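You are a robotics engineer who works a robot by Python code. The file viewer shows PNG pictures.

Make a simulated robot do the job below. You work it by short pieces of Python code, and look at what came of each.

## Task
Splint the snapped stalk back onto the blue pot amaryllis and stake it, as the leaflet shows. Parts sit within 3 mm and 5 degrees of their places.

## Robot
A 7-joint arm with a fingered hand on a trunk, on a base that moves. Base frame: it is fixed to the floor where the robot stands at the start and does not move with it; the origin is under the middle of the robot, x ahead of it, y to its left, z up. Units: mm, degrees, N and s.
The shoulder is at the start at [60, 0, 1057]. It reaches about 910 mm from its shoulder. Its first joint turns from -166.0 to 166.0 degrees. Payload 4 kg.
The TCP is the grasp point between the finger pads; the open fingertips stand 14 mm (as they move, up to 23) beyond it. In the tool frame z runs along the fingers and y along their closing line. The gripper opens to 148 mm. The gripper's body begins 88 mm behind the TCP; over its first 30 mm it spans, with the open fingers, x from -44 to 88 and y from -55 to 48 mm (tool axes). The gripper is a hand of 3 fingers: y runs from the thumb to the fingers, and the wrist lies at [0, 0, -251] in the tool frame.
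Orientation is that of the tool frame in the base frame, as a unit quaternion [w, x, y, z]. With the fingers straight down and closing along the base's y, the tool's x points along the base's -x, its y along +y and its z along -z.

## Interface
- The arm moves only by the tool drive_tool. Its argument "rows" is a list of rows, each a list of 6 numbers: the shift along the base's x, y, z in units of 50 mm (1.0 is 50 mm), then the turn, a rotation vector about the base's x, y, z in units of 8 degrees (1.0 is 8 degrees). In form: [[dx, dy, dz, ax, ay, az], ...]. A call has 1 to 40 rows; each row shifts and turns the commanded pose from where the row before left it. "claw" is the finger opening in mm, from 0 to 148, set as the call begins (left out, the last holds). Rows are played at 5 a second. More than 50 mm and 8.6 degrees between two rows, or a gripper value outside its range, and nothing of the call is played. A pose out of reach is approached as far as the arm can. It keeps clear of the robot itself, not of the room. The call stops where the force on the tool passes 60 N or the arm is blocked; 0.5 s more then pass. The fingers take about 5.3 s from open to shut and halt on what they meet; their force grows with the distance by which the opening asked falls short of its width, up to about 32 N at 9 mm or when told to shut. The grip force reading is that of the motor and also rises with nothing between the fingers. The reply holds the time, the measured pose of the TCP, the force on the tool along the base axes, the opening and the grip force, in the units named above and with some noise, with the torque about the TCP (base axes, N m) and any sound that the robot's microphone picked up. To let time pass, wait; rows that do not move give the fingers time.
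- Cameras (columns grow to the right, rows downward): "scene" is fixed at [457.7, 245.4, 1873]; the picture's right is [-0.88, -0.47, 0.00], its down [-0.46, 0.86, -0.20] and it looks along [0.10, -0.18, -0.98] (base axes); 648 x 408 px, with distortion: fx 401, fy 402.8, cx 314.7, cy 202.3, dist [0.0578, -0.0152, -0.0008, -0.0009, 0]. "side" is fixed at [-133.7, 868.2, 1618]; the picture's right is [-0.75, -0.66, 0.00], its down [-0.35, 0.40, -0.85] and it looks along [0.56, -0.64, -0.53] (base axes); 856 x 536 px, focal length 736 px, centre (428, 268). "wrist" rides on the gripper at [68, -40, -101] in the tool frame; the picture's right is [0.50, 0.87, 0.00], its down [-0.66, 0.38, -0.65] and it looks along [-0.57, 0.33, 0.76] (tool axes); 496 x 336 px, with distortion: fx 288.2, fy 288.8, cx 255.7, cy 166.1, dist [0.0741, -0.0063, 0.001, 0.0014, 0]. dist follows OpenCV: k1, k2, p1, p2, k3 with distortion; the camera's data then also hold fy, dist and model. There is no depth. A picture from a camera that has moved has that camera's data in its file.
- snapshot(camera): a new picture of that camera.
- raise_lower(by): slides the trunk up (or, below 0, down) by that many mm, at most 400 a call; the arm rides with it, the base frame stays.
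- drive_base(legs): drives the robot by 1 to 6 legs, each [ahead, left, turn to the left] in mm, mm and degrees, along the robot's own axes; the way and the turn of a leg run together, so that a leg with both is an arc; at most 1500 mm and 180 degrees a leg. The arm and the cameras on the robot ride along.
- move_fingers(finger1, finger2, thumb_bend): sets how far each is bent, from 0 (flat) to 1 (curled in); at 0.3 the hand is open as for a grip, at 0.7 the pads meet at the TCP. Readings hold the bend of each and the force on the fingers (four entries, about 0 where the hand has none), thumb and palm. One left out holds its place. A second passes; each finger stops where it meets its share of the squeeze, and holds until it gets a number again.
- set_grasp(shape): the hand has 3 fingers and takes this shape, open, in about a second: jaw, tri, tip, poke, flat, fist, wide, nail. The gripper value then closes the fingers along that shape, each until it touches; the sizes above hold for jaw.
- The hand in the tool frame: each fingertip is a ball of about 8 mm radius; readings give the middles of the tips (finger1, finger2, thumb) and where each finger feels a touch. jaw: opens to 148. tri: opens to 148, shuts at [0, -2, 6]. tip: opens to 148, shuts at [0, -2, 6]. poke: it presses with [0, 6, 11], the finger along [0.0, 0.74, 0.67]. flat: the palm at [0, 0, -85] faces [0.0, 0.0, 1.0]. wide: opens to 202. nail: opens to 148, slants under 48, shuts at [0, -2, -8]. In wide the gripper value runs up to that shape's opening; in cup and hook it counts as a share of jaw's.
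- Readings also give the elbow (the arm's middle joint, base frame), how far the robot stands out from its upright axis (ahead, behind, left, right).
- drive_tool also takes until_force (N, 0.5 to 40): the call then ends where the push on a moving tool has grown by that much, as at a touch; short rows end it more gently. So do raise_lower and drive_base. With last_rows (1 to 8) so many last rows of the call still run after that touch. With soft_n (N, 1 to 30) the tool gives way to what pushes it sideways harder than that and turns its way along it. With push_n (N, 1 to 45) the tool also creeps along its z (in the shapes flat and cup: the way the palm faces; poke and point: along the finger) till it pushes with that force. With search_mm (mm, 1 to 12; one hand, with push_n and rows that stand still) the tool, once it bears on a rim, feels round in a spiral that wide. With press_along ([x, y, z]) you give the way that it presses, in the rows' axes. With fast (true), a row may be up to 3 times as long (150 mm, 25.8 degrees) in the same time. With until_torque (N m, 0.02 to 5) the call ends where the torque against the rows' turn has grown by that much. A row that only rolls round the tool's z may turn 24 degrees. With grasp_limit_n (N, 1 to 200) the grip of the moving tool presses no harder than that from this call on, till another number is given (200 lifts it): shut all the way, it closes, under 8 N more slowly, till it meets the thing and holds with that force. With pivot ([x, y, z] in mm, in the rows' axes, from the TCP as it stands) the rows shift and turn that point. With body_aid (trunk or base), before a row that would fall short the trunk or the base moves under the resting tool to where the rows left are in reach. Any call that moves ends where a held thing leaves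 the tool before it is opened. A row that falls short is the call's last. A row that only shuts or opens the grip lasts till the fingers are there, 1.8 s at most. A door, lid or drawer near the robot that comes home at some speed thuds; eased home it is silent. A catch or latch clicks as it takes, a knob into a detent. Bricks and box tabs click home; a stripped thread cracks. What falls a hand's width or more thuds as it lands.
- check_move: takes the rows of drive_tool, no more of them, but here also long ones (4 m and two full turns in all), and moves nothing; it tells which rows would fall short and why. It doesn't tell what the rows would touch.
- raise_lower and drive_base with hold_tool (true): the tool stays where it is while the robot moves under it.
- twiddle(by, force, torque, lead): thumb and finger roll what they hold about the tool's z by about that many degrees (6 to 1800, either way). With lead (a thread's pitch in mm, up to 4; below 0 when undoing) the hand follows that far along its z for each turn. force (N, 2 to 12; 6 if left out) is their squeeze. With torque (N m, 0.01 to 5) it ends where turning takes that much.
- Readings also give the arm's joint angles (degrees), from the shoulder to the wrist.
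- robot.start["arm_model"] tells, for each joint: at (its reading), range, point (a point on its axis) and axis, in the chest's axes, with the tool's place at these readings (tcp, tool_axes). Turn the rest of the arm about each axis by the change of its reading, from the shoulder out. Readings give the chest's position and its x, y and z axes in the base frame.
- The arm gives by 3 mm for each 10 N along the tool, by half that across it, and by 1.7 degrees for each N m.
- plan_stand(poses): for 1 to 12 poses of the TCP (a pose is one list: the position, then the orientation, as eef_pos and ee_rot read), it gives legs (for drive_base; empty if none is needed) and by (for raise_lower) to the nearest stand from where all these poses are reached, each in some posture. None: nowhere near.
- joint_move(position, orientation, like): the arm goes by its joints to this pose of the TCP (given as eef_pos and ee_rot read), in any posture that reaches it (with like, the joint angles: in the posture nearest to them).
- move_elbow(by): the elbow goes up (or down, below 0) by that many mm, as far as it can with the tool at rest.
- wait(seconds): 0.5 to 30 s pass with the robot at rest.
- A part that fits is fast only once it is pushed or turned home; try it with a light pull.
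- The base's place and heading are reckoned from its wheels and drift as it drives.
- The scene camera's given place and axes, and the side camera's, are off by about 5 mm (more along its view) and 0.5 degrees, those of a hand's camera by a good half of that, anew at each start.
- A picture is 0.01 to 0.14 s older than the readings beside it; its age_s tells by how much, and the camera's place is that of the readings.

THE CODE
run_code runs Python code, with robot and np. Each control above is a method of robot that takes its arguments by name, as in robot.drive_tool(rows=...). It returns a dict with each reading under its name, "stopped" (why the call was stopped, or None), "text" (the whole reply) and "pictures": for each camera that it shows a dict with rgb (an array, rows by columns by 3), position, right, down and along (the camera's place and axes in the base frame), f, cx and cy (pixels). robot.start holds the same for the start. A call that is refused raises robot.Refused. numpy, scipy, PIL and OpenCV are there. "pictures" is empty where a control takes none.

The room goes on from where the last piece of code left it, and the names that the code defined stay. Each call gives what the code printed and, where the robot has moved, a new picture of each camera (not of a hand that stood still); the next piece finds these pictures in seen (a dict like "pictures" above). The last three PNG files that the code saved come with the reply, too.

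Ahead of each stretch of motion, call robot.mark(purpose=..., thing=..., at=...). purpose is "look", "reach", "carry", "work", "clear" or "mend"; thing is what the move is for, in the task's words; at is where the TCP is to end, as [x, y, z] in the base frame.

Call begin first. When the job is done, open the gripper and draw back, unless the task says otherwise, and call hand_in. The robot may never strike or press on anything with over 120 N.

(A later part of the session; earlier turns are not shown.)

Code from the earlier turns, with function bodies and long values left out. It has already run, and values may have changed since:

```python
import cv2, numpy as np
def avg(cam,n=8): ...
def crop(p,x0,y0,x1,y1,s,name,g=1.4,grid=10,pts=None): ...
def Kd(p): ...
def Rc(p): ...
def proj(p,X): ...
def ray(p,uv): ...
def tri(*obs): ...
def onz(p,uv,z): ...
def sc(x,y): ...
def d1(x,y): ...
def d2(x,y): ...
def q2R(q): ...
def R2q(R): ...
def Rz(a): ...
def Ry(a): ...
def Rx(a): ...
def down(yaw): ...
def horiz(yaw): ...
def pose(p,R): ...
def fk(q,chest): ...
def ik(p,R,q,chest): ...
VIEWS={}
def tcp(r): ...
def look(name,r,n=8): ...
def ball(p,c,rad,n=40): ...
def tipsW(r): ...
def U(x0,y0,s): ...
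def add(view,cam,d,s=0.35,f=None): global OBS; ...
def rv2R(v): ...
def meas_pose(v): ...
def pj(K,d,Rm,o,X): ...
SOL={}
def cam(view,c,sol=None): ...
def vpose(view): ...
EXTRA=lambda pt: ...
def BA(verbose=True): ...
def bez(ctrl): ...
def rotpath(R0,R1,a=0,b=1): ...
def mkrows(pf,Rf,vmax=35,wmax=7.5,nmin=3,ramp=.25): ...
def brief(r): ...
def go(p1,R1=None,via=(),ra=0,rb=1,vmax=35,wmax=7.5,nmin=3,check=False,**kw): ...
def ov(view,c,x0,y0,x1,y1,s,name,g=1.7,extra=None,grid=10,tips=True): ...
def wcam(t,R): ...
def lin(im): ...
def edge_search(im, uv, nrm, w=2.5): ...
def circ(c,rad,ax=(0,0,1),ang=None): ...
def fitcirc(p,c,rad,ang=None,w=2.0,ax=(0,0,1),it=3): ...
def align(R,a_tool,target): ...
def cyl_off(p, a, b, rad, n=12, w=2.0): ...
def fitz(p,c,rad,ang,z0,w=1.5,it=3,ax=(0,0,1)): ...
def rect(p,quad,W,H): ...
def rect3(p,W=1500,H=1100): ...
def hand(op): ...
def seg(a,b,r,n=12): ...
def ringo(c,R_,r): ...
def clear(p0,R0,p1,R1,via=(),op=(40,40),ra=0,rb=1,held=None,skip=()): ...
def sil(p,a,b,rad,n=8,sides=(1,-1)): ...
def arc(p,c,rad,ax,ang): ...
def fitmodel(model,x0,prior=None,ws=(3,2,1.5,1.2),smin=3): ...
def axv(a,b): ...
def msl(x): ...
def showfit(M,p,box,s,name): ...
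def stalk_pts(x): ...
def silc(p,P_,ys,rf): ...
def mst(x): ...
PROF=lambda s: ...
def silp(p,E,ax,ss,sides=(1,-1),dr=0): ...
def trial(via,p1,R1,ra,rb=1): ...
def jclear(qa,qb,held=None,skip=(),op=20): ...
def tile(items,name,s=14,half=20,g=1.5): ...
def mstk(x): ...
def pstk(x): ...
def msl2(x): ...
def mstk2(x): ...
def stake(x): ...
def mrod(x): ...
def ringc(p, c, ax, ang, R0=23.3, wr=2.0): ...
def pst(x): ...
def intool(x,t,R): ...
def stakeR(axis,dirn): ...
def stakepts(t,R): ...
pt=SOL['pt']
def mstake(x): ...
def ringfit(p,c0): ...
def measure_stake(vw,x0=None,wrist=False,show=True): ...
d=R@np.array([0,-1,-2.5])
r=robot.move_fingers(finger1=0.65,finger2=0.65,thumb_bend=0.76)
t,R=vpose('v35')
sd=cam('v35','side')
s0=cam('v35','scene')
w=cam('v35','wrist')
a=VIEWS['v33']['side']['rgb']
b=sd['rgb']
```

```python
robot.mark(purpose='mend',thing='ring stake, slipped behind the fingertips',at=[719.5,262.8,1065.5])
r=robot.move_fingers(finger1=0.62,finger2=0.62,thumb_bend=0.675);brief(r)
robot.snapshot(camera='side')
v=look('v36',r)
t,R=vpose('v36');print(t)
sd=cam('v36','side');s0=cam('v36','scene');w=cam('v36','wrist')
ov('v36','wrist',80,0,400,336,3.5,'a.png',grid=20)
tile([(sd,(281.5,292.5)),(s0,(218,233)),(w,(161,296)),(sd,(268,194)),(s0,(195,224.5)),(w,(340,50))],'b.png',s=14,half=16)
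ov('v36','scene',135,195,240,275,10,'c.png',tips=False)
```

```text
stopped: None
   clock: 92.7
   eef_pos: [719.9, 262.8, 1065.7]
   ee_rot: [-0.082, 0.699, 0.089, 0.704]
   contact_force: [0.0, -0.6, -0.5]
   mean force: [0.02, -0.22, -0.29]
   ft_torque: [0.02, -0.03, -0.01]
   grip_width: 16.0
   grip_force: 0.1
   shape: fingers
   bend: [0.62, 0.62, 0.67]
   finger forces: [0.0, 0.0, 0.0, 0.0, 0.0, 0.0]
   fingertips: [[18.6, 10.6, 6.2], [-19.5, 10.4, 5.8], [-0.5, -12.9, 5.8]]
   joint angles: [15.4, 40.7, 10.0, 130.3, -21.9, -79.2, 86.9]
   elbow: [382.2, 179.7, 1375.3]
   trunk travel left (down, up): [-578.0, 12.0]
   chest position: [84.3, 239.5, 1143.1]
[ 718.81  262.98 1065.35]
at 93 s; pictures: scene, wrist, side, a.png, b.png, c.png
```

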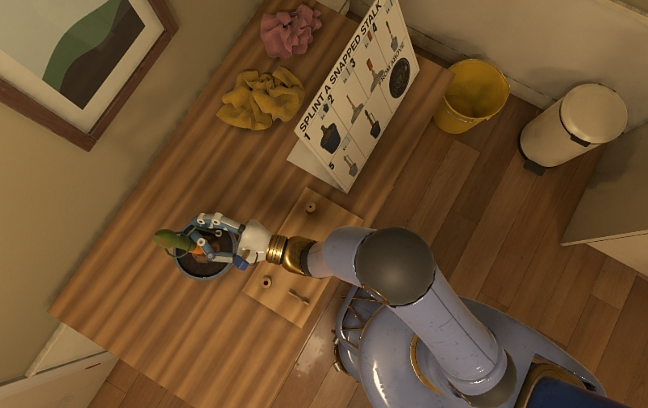

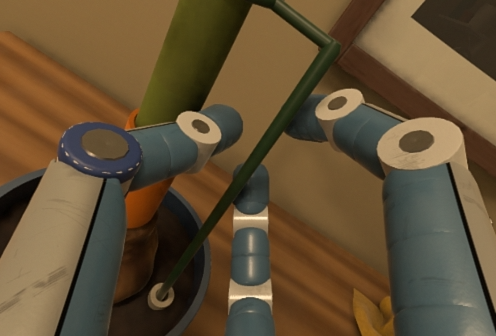

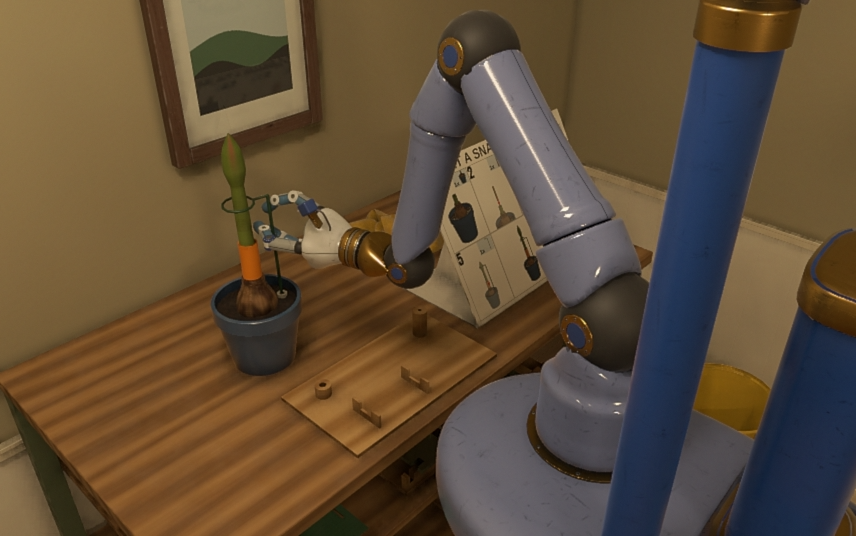

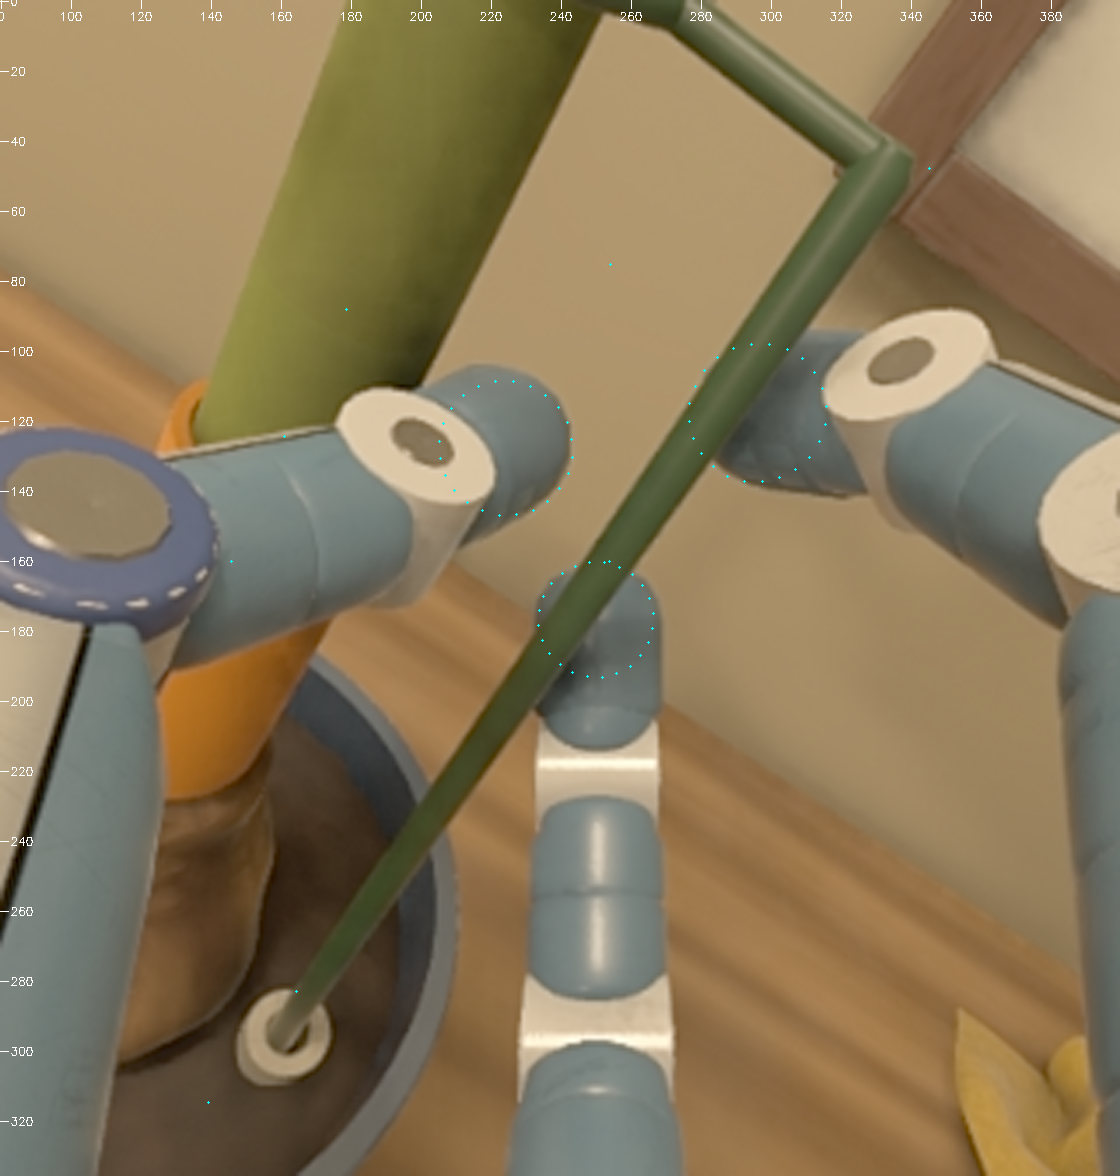

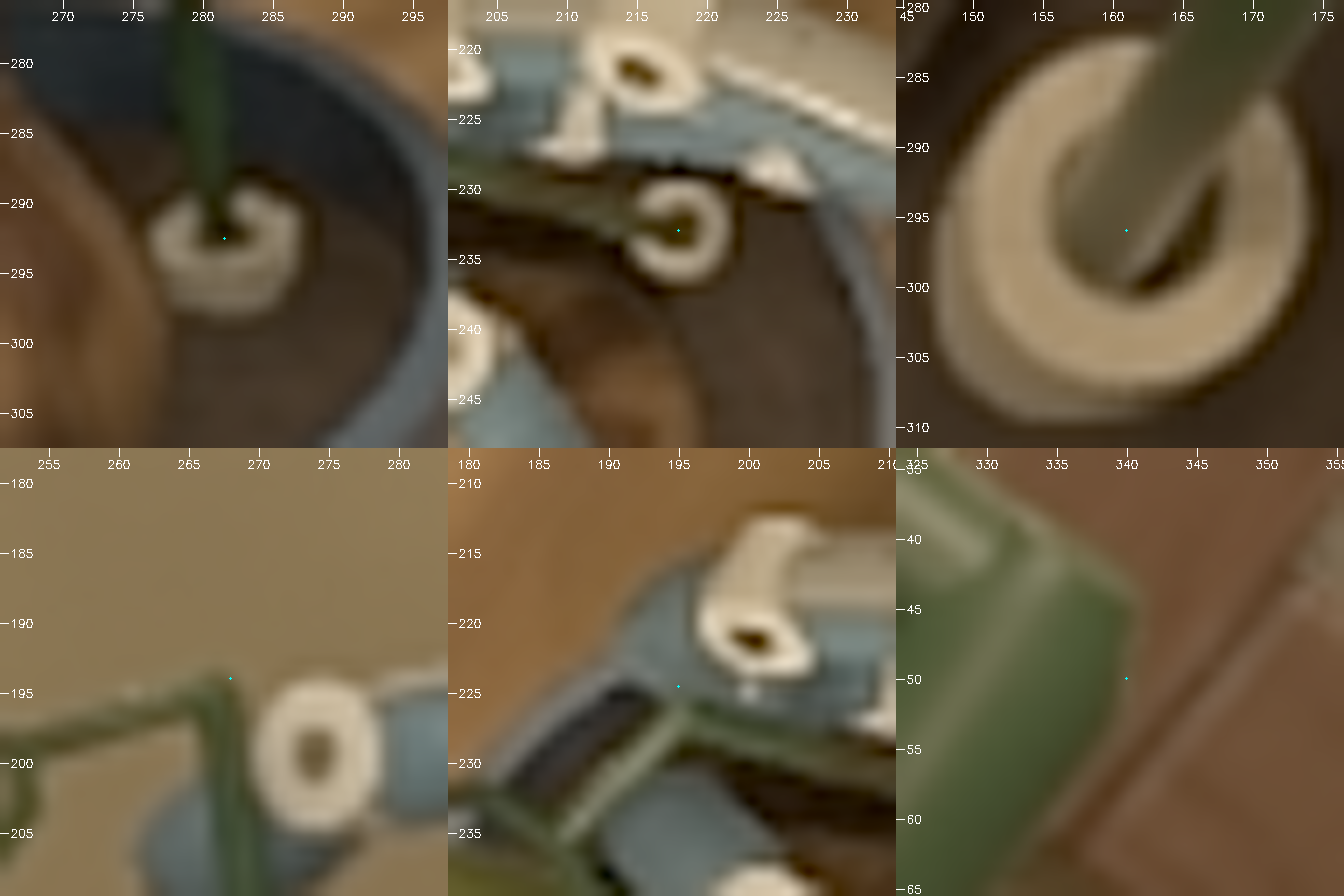

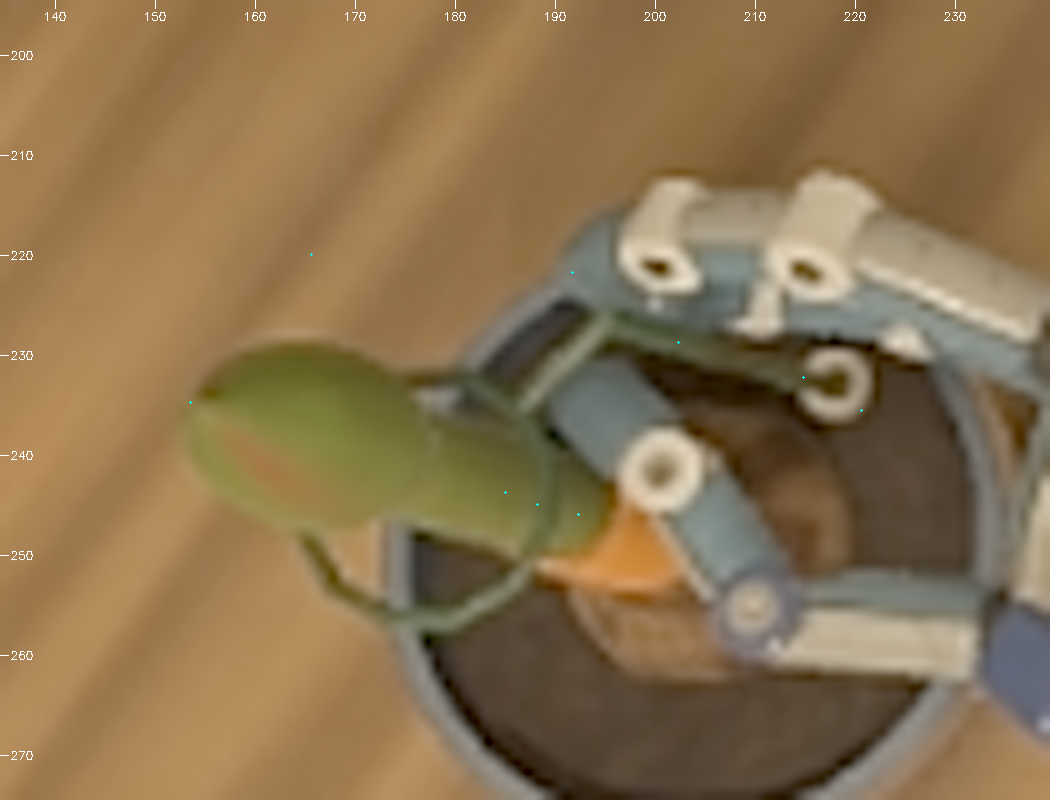

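```python
so_s=fitcirc(s0,[718.5,253,930],8.3,w=1.2,ang=np.arange(40,320,8));so_d=fitcirc(sd,[718.5,253,930],8,w=1,ang=np.r_[np.arange(10,70,8),np.arange(230,290,8)]);so_w=fitcirc(w,[718.5,253,930],8.1,w=1.5,ang=np.r_[np.arange(40,110,8),np.arange(270,340,8)]);print(so_s,so_d,so_w)
add('v36','scene',{'socket2':so_s[2],'ktop36':(195.3,226.7)},.4);add('v36','side',{'socket2':so_d[2],'ktop36':(266.9,195.2)},.4);add('v36','wrist',{'socket2':so_w[2]},.3);add('v36','wrist',{'ktop36':(334,45.3)},.8)
add('v36','scene',{'tip2':(193.3,234.8)},.7)
BA(False);pt=SOL['pt'];t,R=vpose('v36');sd=cam('v36','side');s0=cam('v36','scene');w=cam('v36','wrist')
print(t,pt['socket2'],pt['ktop36'],pt['ktop36']-pt['socket2'])
d=pt['ktop36']-pt['socket2'];rim=pt['socket2']+np.r_[d[:2]/np.linalg.norm(d[:2])*1.2,0]
rod=rim+(pt['ktop36']-rim)*(t[2]-rim[2])/d[2];print('rod',rod,'in tool',R.T@(rod-t),'axis',R.T@(pt['ktop36']-rim)/186)
SO=(tri((s0,so_s[2]),(sd,so_d[2]))[0],);print(SO)
x36=measure_stake('v36',[-.6,1,np.degrees(d[0]/200),np.degrees(d[1]/200),75,186.4])
print('bud',tri((sd,(228.8,132.6)),(s0,(154,235.3))))
```

```text
(array([718.44, 252.89, 930.  ]), np.float64(8.34), array([218.04, 232.89]), 0.01) (array([718.26, 252.74, 930.  ]), np.float64(8.34), array([281.55, 292.13]), 0.09) (array([718.23, 252.86, 930.  ]), np.float64(8.16), array([161.85, 294.43]), 0.08)
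[ 718.93  263.09 1065.26] [718.21 252.96 930.17] [ 711.1   262.04 1115.78] [ -7.11   9.08 185.61]
rod [ 712.83  259.82 1065.26] in tool [ 0.01  1.71 -6.7 ] axis [ 1.   -0.04 -0.02]
(array([718.31, 252.8 , 930.04]),)
foot xy, lean xy, yaw, height [ -0.07   0.83  -2.08   2.33  74.39 185.42] [0.59 0.4  0.23 0.14 0.59 0.25] 0.2945378920057002 ring [ 724.17  306.19 1113.82] top [ 711.52  261.15 1115.19]
bud (array([ 725.49,  302.79, 1224.71]), [array([-0.2, -0. ]), array([ 0.1, -0. ])])
at 93 s; pictures: a.png, b.png
```

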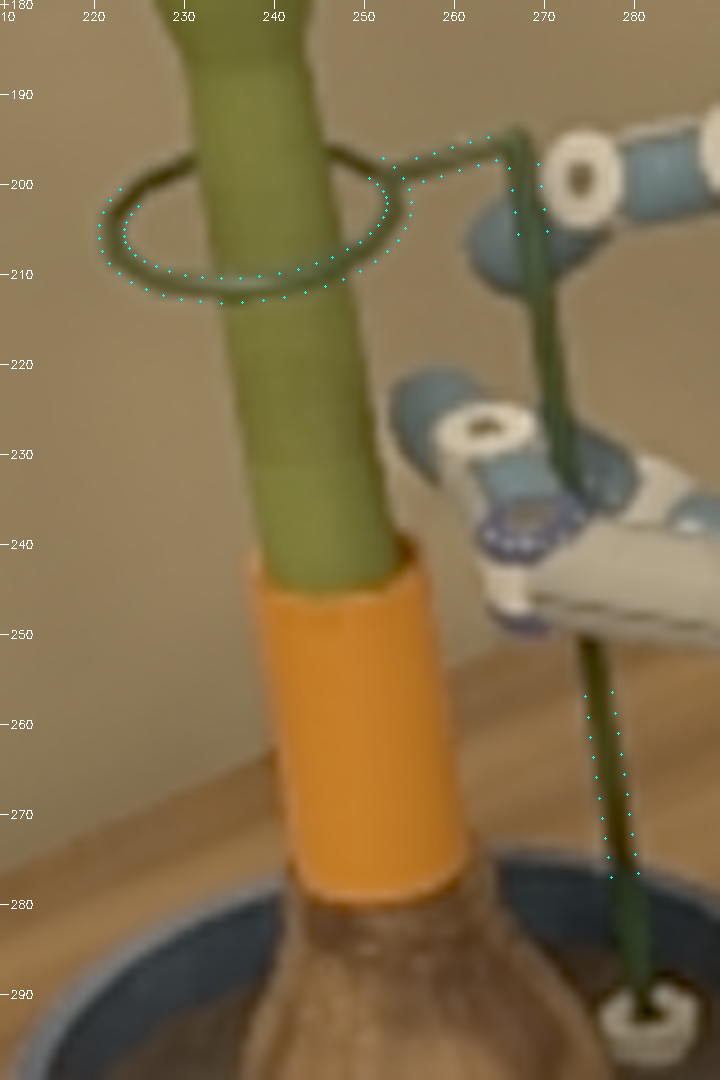

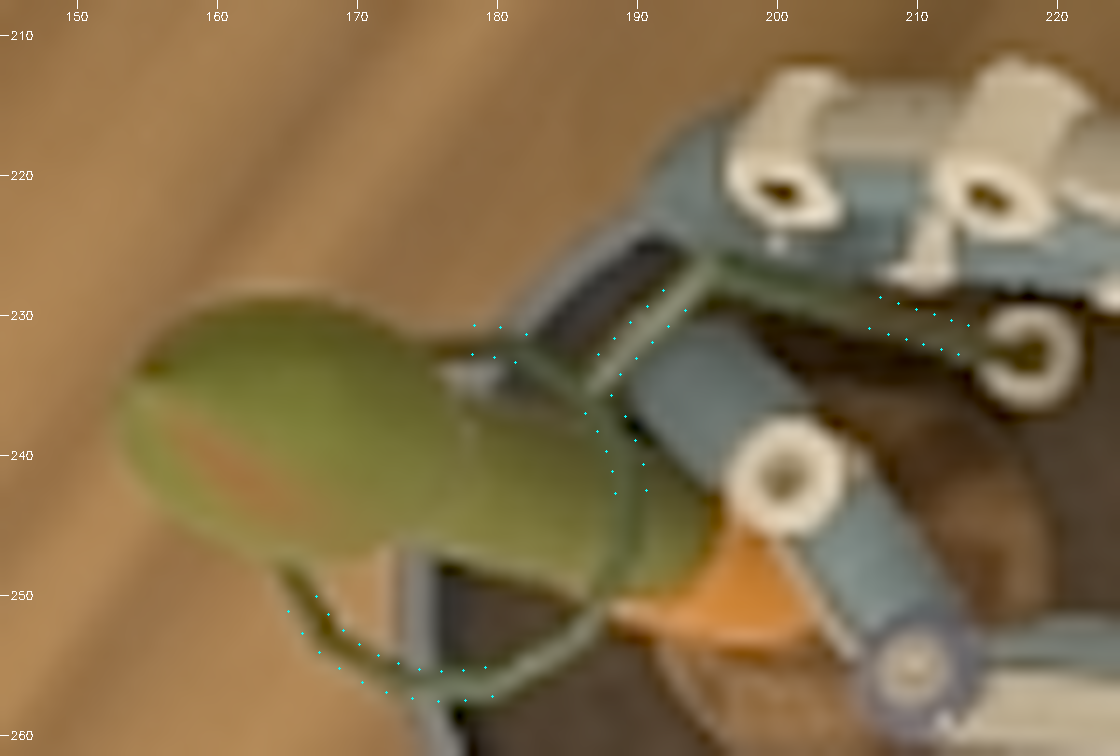

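```python
d1_=R@np.array([0,2.6,-2.5]);d2_=R@np.array([0,.3,-6]);d3_=R@np.array([0,0,-4.2])
robot.mark(purpose='mend',thing='ring stake, grip anew',at=list(map(float,t+d1_+d2_+d3_)))
r=robot.drive_tool(rows=[[*map(float,d/50),0,0,0] for d in(d1_,d2_,d3_)]);brief(r)
robot.snapshot(camera='side')
v=look('v37',r)
t,R=vpose('v37');print(t,R.T@(rod-t))
sd=cam('v37','side');s0=cam('v37','scene');w=cam('v37','wrist')
ov('v37','wrist',80,0,400,336,3.5,'a.png',grid=20,extra=np.linspace(rim,pt['ktop36'],20))
ov('v37','side',205,170,305,310,8,'b.png',extra=np.linspace(rim,pt['ktop36'],20))
ov('v37','scene',150,205,235,265,14,'c.png',extra=np.linspace(rim,pt['ktop36'],20))
```

```text
stopped: None
   clock: 93.7
   eef_pos: [707.6, 255.1, 1062.3]
   ee_rot: [-0.081, 0.699, 0.089, 0.705]
   contact_force: [-0.1, 0.3, 0.5]
   ft_torque: [0.01, 0.0, 0.01]
   grip_width: 16.0
   grip_force: 0.1
   shape: fingers
   bend: [0.62, 0.62, 0.67]
   finger forces: [0.0, 0.1, 0.0, 0.1, 0.1, 0.0]
   fingertips: [[18.6, 10.6, 6.2], [-19.6, 12.4, 6.2], [-0.5, -12.9, 5.8]]
   joint angles: [16.5, 40.3, 9.4, 132.5, -23.3, -81.0, 86.8]
   elbow: [380.9, 175.6, 1376.3]
   joints allow a turn about the tool's z of: [190.0, -360.0]
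   trunk travel left (down, up): [-578.0, 12.0]
   chest position: [84.3, 239.5, 1143.1]
[ 706.64  255.86 1063.14] [ 2.11 -2.35  6.97]
at 94 s; pictures: scene, wrist, side, a.png, b.png, c.png
```

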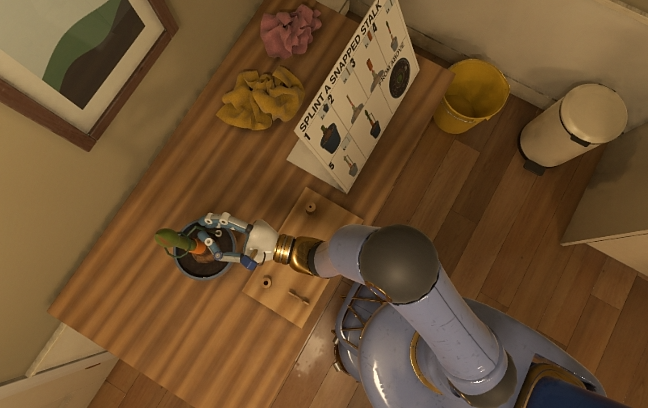

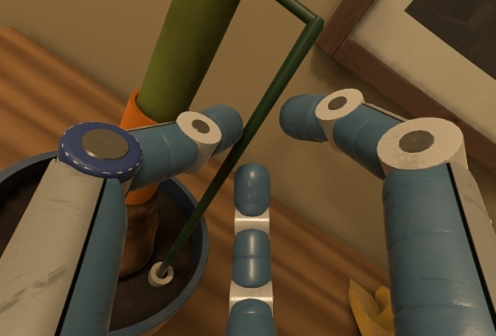

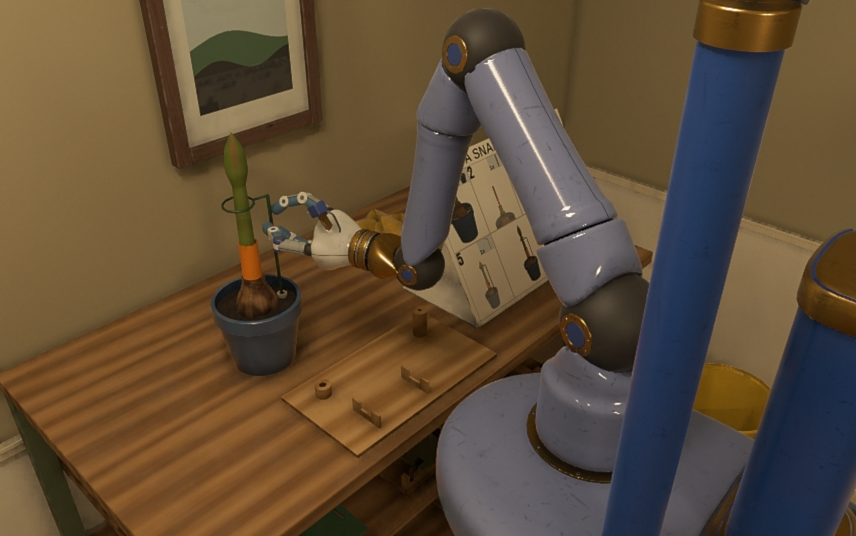

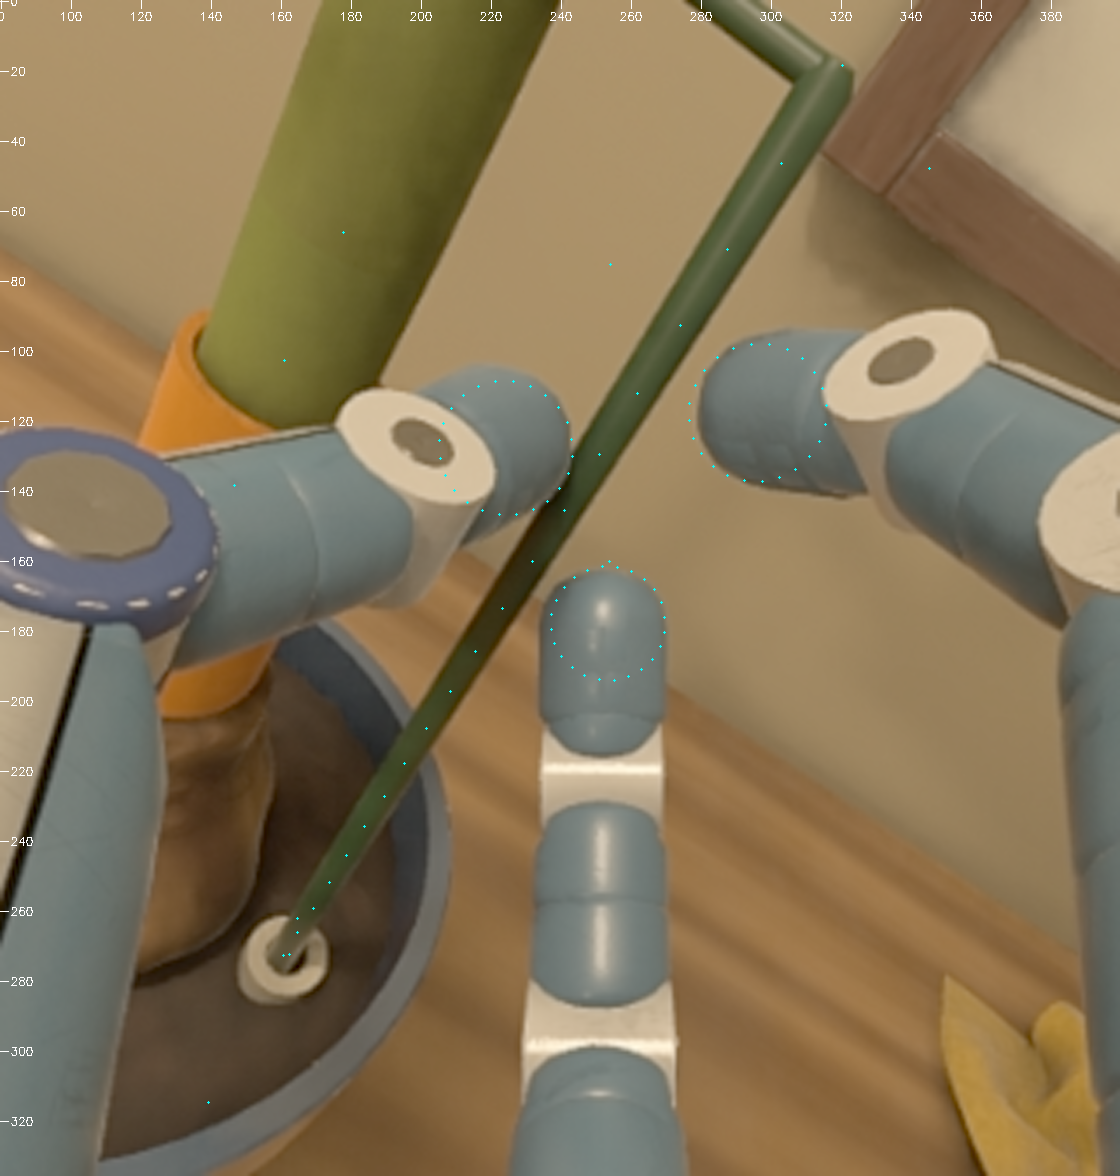

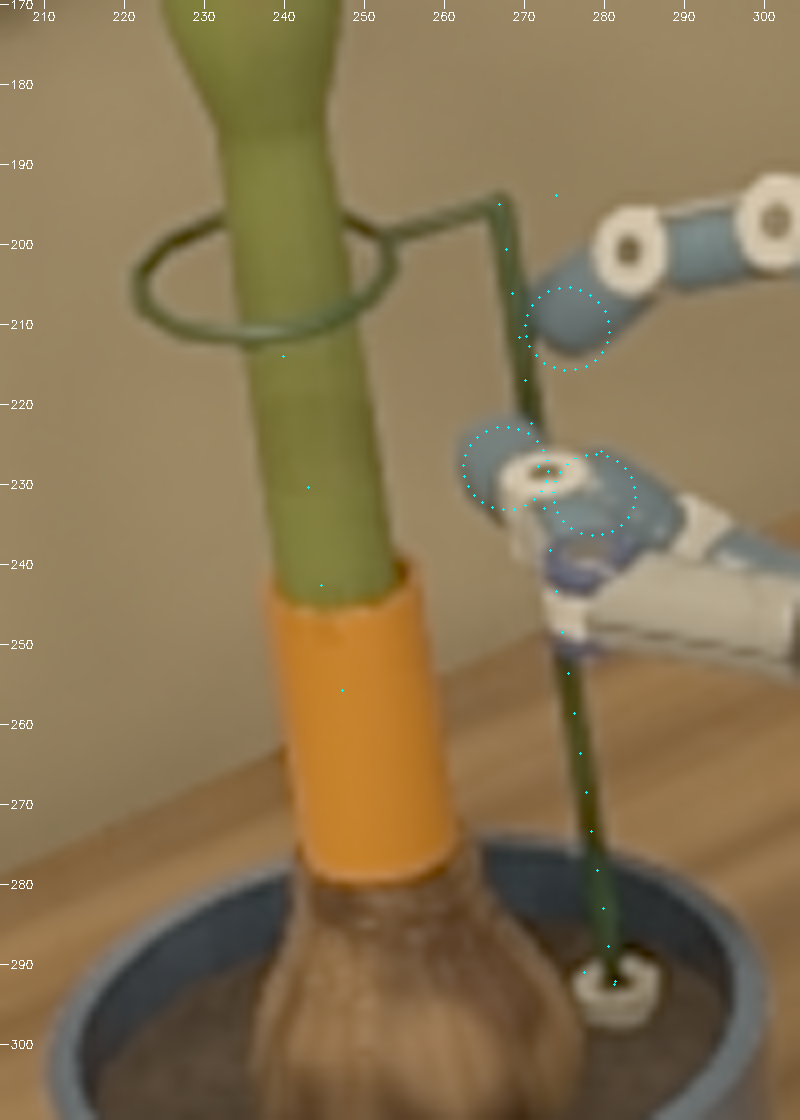

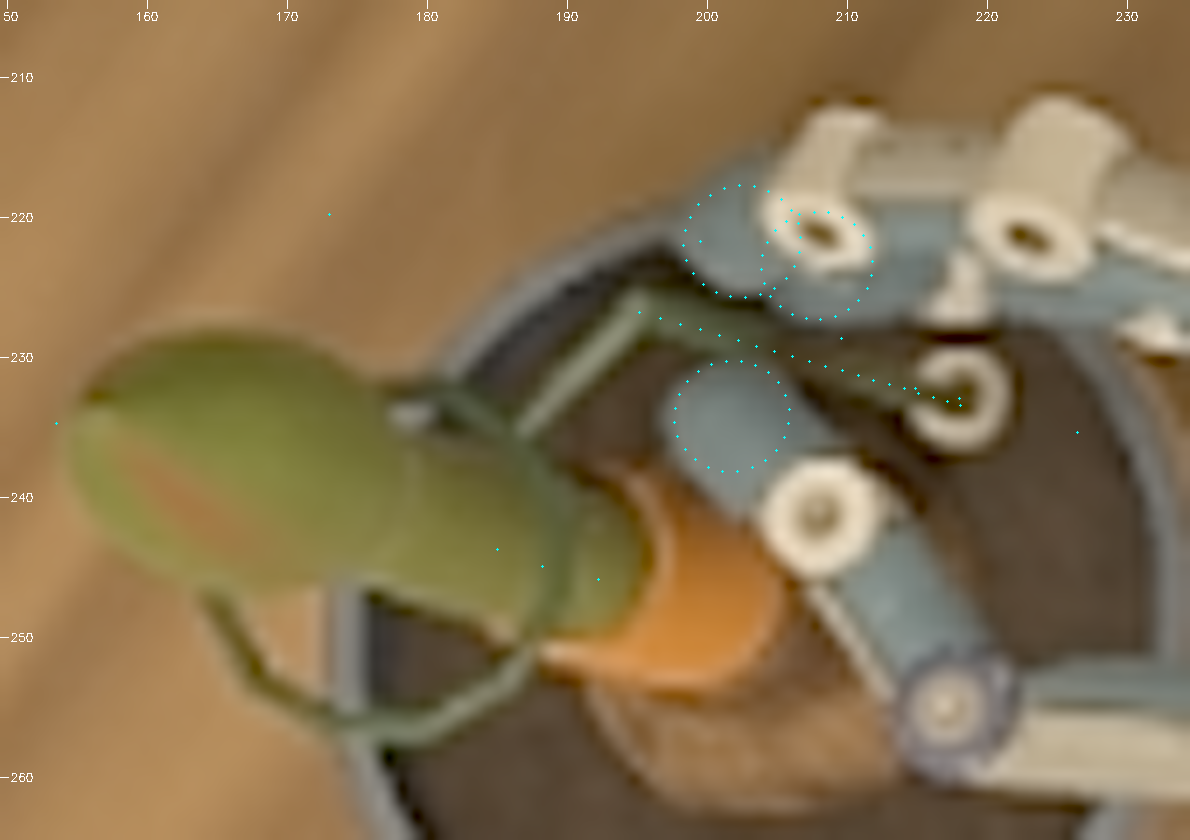

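```python
so_w=fitcirc(w,pt['socket2'],8.1,w=2.5,ang=np.r_[np.arange(40,110,8),np.arange(270,340,8)]);print(so_w)
add('v37','wrist',{'socket2':so_w[2],'T_cap':(200.6,126.2)},.3);add('v37','wrist',{'ktop37':(317.7,21)},.8)
add('v37','side',{'ktop37':(266.8,194.9),'T_cap':(272.5,228.5)},.35);add('v37','scene',{'ktop37':(195.3,226.2),'T_cap':(208.1,241.3)},.35)
add('v36','side',{'T_cap':(263.4,226.8)},.35);add('v36','scene',{'T_cap':(200.6,241.7)},.35)
BA(False);pt=SOL['pt'];t,R=vpose('v37');print(t,vpose('v36')[0],pt['T_cap'])
d=pt['ktop37']-pt['socket2'];rim=pt['socket2']+np.r_[d[:2]/np.linalg.norm(d[:2])*1.3,0]
rod=rim+(pt['ktop37']-rim)*(t[2]-rim[2])/d[2];print('rod',rod,'in tool',R.T@(rod-t),'axis',R.T@(pt['ktop37']-rim)/186,d)
```

```text
(array([718.01, 253.21, 930.17]), np.float64(8.08), array([161.63, 272.35]), 0.08)
[ 706.8   255.49 1063.66] [ 719.08  263.05 1065.41] [  8.28 -24.4  -13.5 ]
rod [ 713.55  259.5  1063.66] in tool [-0.02 -2.29  7.51] axis [ 1.   -0.04 -0.01] [ -6.65   8.84 185.3 ]
at 94 s; pictures: none, as the robot has not moved
```

```python
d=R@np.array([0,-1.2,1.7])
robot.mark(purpose='mend',thing='ring stake, grip anew',at=list(map(float,t+d)))
r=robot.drive_tool(rows=[[*map(float,d/50),0,0,0],[0]*6]);print(r['eef_pos'])
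v=look('v38',r,4);w=cam('v38','wrist')
so_w=fitcirc(w,pt['socket2'],8.1,w=2.5,ang=np.r_[np.arange(40,110,8),np.arange(270,340,8)]);t,R=vpose('v38');t2=t+pt['socket2']-so_w[0]
rt=R.T@(rod-(t+t2)/2);print(t,t2,rt)
if 4.6<rt[2]<6.8:
    r=robot.move_fingers(thumb_bend=0.725);brief(r)
    robot.snapshot(camera='side')
    v=look('v39',r)
    ov('v39','wrist',80,0,400,336,3.5,'a.png',grid=20,extra=np.linspace(rim,pt['ktop37'],20))
    ov('v39','side',205,170,305,310,8,'b.png',extra=np.linspace(rim,pt['ktop37'],20))
    ov('v39','scene',150,205,235,265,14,'c.png',extra=np.linspace(rim,pt['ktop37'],20))
```

```text
[709.3, 256.6, 1065.2]
[ 708.48  257.15 1064.63] [ 708.25  257.43 1064.63] [-0.99 -0.93  5.56]
stopped: None
   clock: 95.9
   eef_pos: [709.3, 256.6, 1065.0]
   ee_rot: [-0.082, 0.7, 0.089, 0.704]
   contact_force: [0.3, -0.7, 0.4]
   mean force: [0.14, -0.04, 0.02]
   ft_torque: [-0.06, -0.01, -0.02]
   grip_width: 11.6
   grip_force: 7.9
   shape: fingers
   bend: [0.62, 0.62, 0.7]
   finger forces: [2.8, 4.5, 0.0, 0.1, 7.0, 0.0]
   fingertips: [[19.5, 12.4, 5.9], [-20.1, 11.6, 7.0], [-0.4, -5.2, 6.0]]
   touch: [[20.2, 4.8, 5.9], [-20.6, 6.0, 6.3], [0.4, 0.2, 4.3]]
   joint angles: [16.3, 40.3, 9.6, 132.3, -22.9, -80.7, 86.7]
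   elbow: [380.9, 175.6, 1376.2]
   trunk travel left (down, up): [-578.0, 12.0]
   chest position: [84.3, 239.5, 1143.1]
at 96 s; pictures: scene, wrist, side, a.png, b.png, c.png
```

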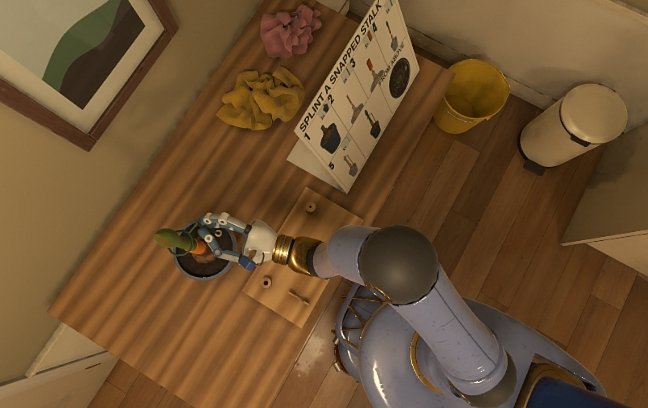

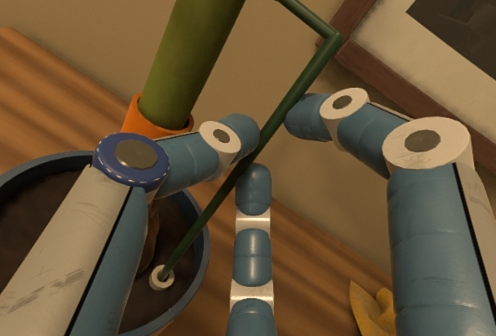

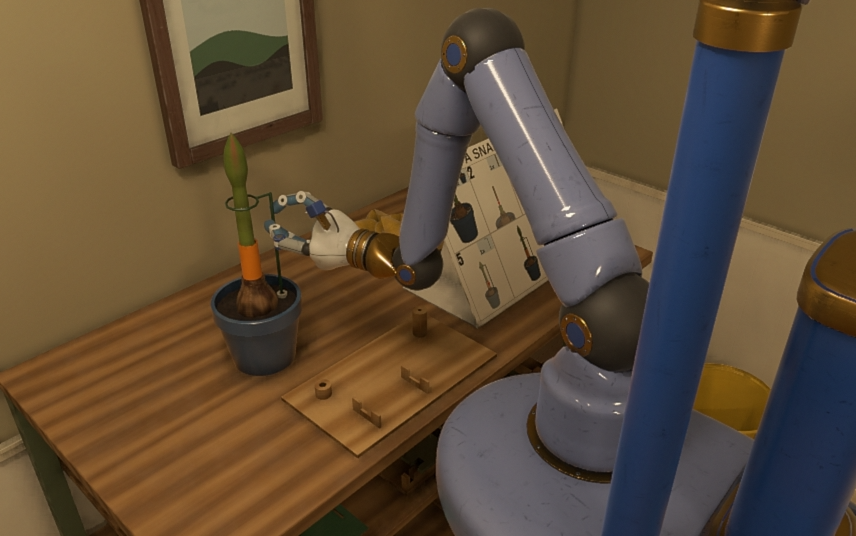

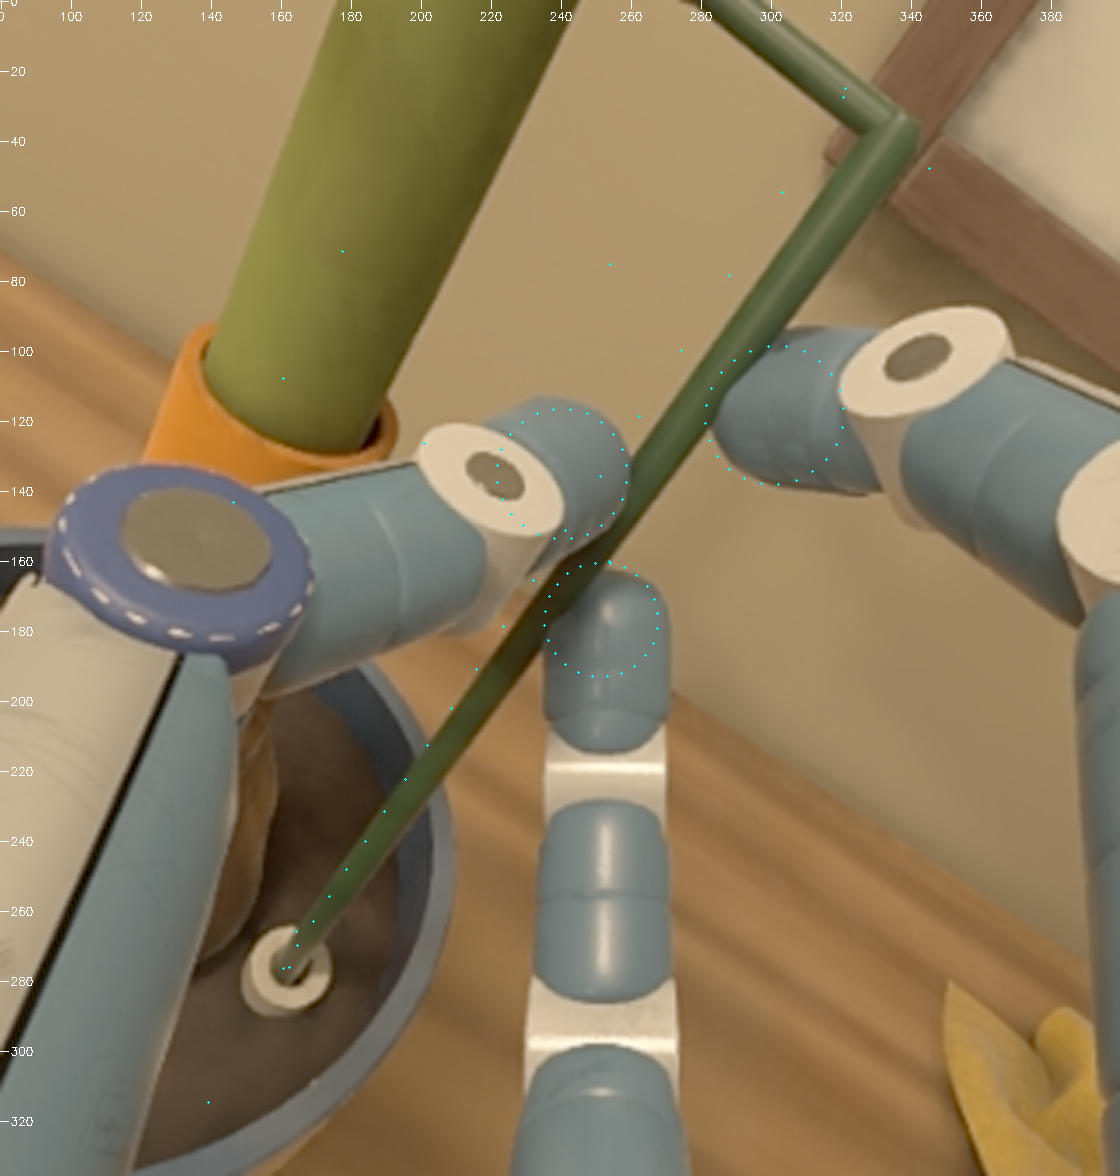

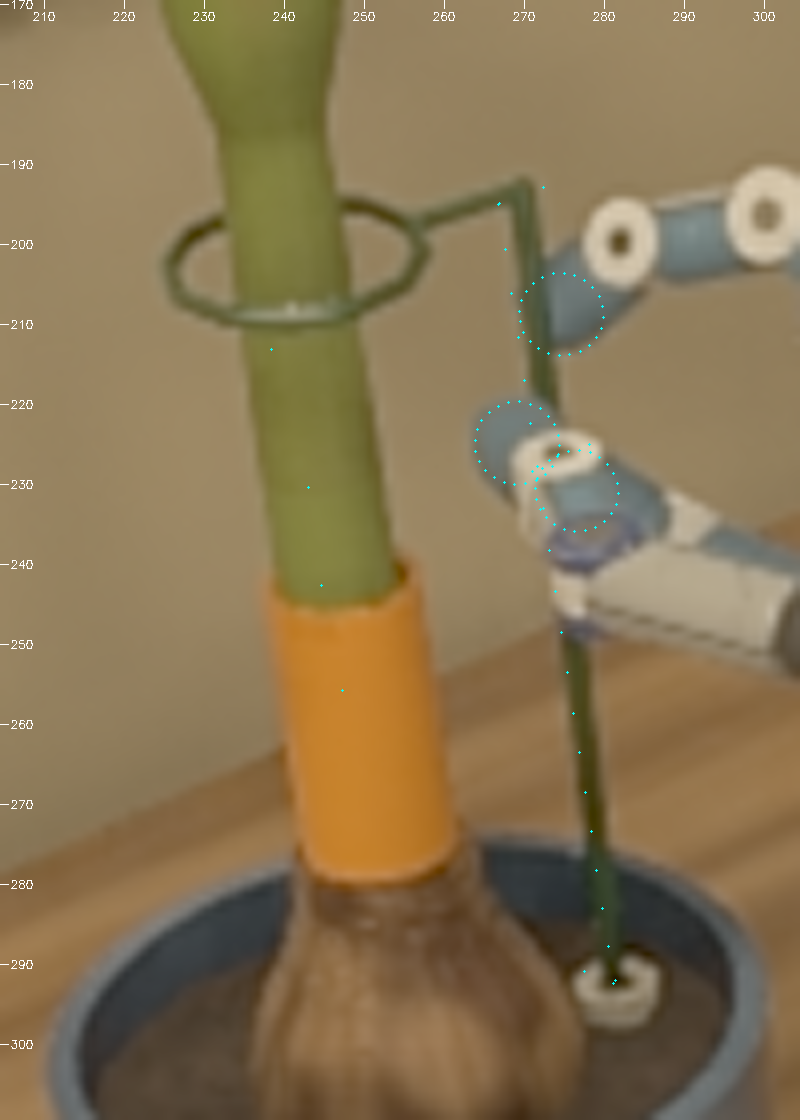

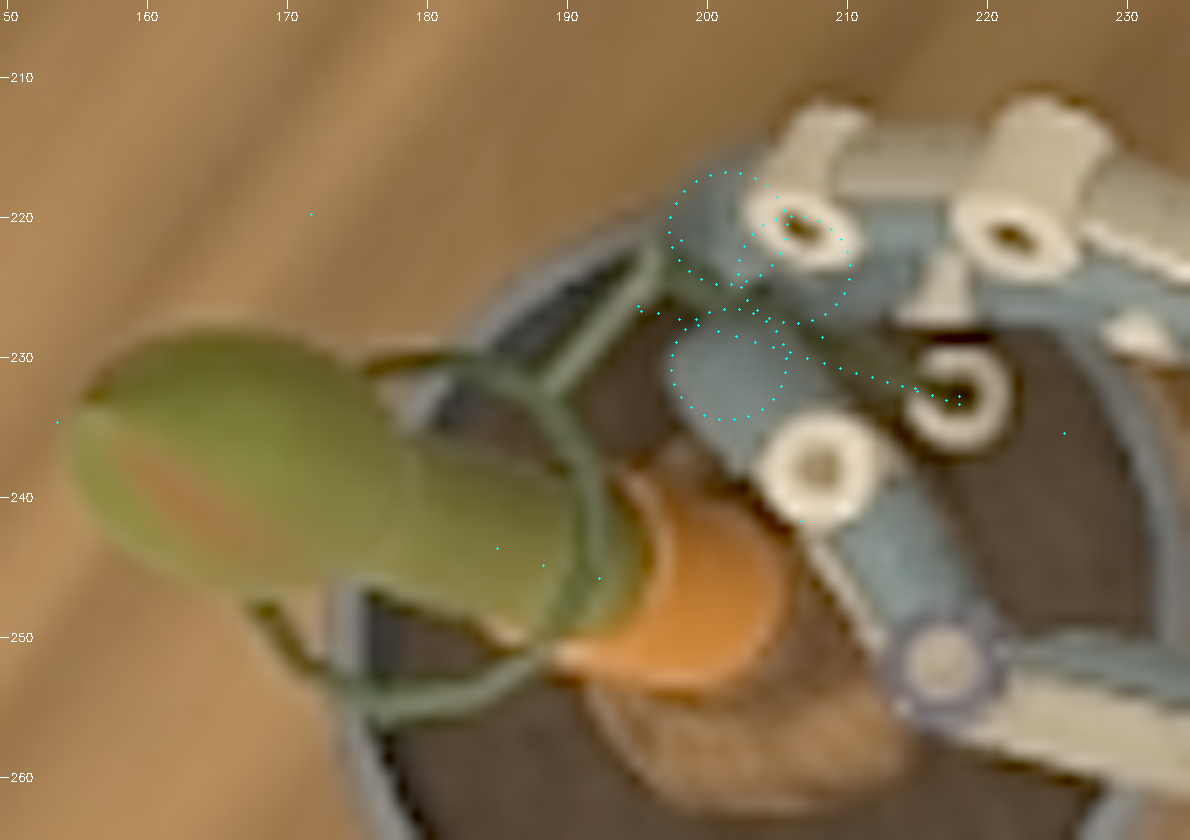

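```python
def stake_state(vw,uvs,x0yaw,show=True):
    w=cam(vw,'wrist');pt=SOL['pt']
    so_w=fitcirc(w,pt['socket2'],8.1,w=2.5,ang=np.r_[np.arange(40,110,8),np.arange(270,340,8)]);n='ktop_'+vw
    add(vw,'wrist',{'socket2':so_w[2]},.3);add(vw,'wrist',{n:uvs[0]},.8);add(vw,'side',{n:uvs[1]},.35);add(vw,'scene',{n:uvs[2]},.4)
    BA(False);pt=SOL['pt'];w=cam(vw,'wrist');d=pt[n]-pt['socket2'];print('tcp',vpose(vw)[0],'top-socket',d)
    b=fitcirc(w,pt['socket2'],4.2,w=1.2,ang=np.arange(70,300,8))[0]
    v_=b-w['position'];nn=np.array([-v_[1],v_[0],0]);nn/=np.linalg.norm(nn)
    y=fitmodel(lambda y:[sil(w,b+nn*(y[0]+(y[1]-y[0])*h0/186)+[0,0,h0],b+nn*(y[0]+(y[1]-y[0])*h1/186)+[0,0,h1],y[2],14) for h0,h1 in((22,90),(165,178))],[.5,d@nn,2.7],ws=(3,2,1.2),smin=2)[0]
    print('wrist sideways',nn,'rim,top',y[:2],'foot',round(y[0]-(y[1]-y[0])*50/186,2))
    return pt[n],measure_stake(vw,[0,.5,np.degrees(d[0]/195),np.degrees(d[1]/195),x0yaw,186],show=show)
top39,x39=stake_state('v39',[(336.5,37.3),(269.5,192.8),(196.4,223)],81)
p=cam('v39','side');q=cam('v39','scene')
x,s,m=fitmodel(lambda x:[arc(p,x[:3],x[5],axv(x[3],x[4]),range(30,250,6)),arc(q,x[:3],x[5],axv(x[3],x[4]),range(30,150,6))],[725.4,299,941.4,0,0,65.5],lambda y:y[3:5]/3);print(x)
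pt=SOL['pt'];st2=pt['stump']+np.r_[x[:2]-[727.98,301.48],0];d=st2-pt['socket2'];NEED=np.degrees(np.arctan2(d[1],d[0]));print(st2,NEED,np.linalg.norm(d[:2]))
```

```text
tcp [ 708.25  257.2  1064.53] top-socket [ -5.28   2.48 185.82]
wrist sideways [0.14 0.99 0.  ] rim,top [0.69 2.04] foot 0.33
foot xy, lean xy, yaw, height [ -0.67   1.31  -1.57   0.36  78.93 185.52] [0.78 0.54 0.29 0.18 0.53 0.26] 0.2857345528552491 ring [ 721.55  301.21 1115.44] top [ 712.56  255.28 1115.48]
[725.4  298.97 941.29   0.03  -0.15  65.5 ]
[ 724.51  299.27 1019.67] 82.87526019656381 46.874397889774855
at 96 s; pictures: a.png, b.png
```

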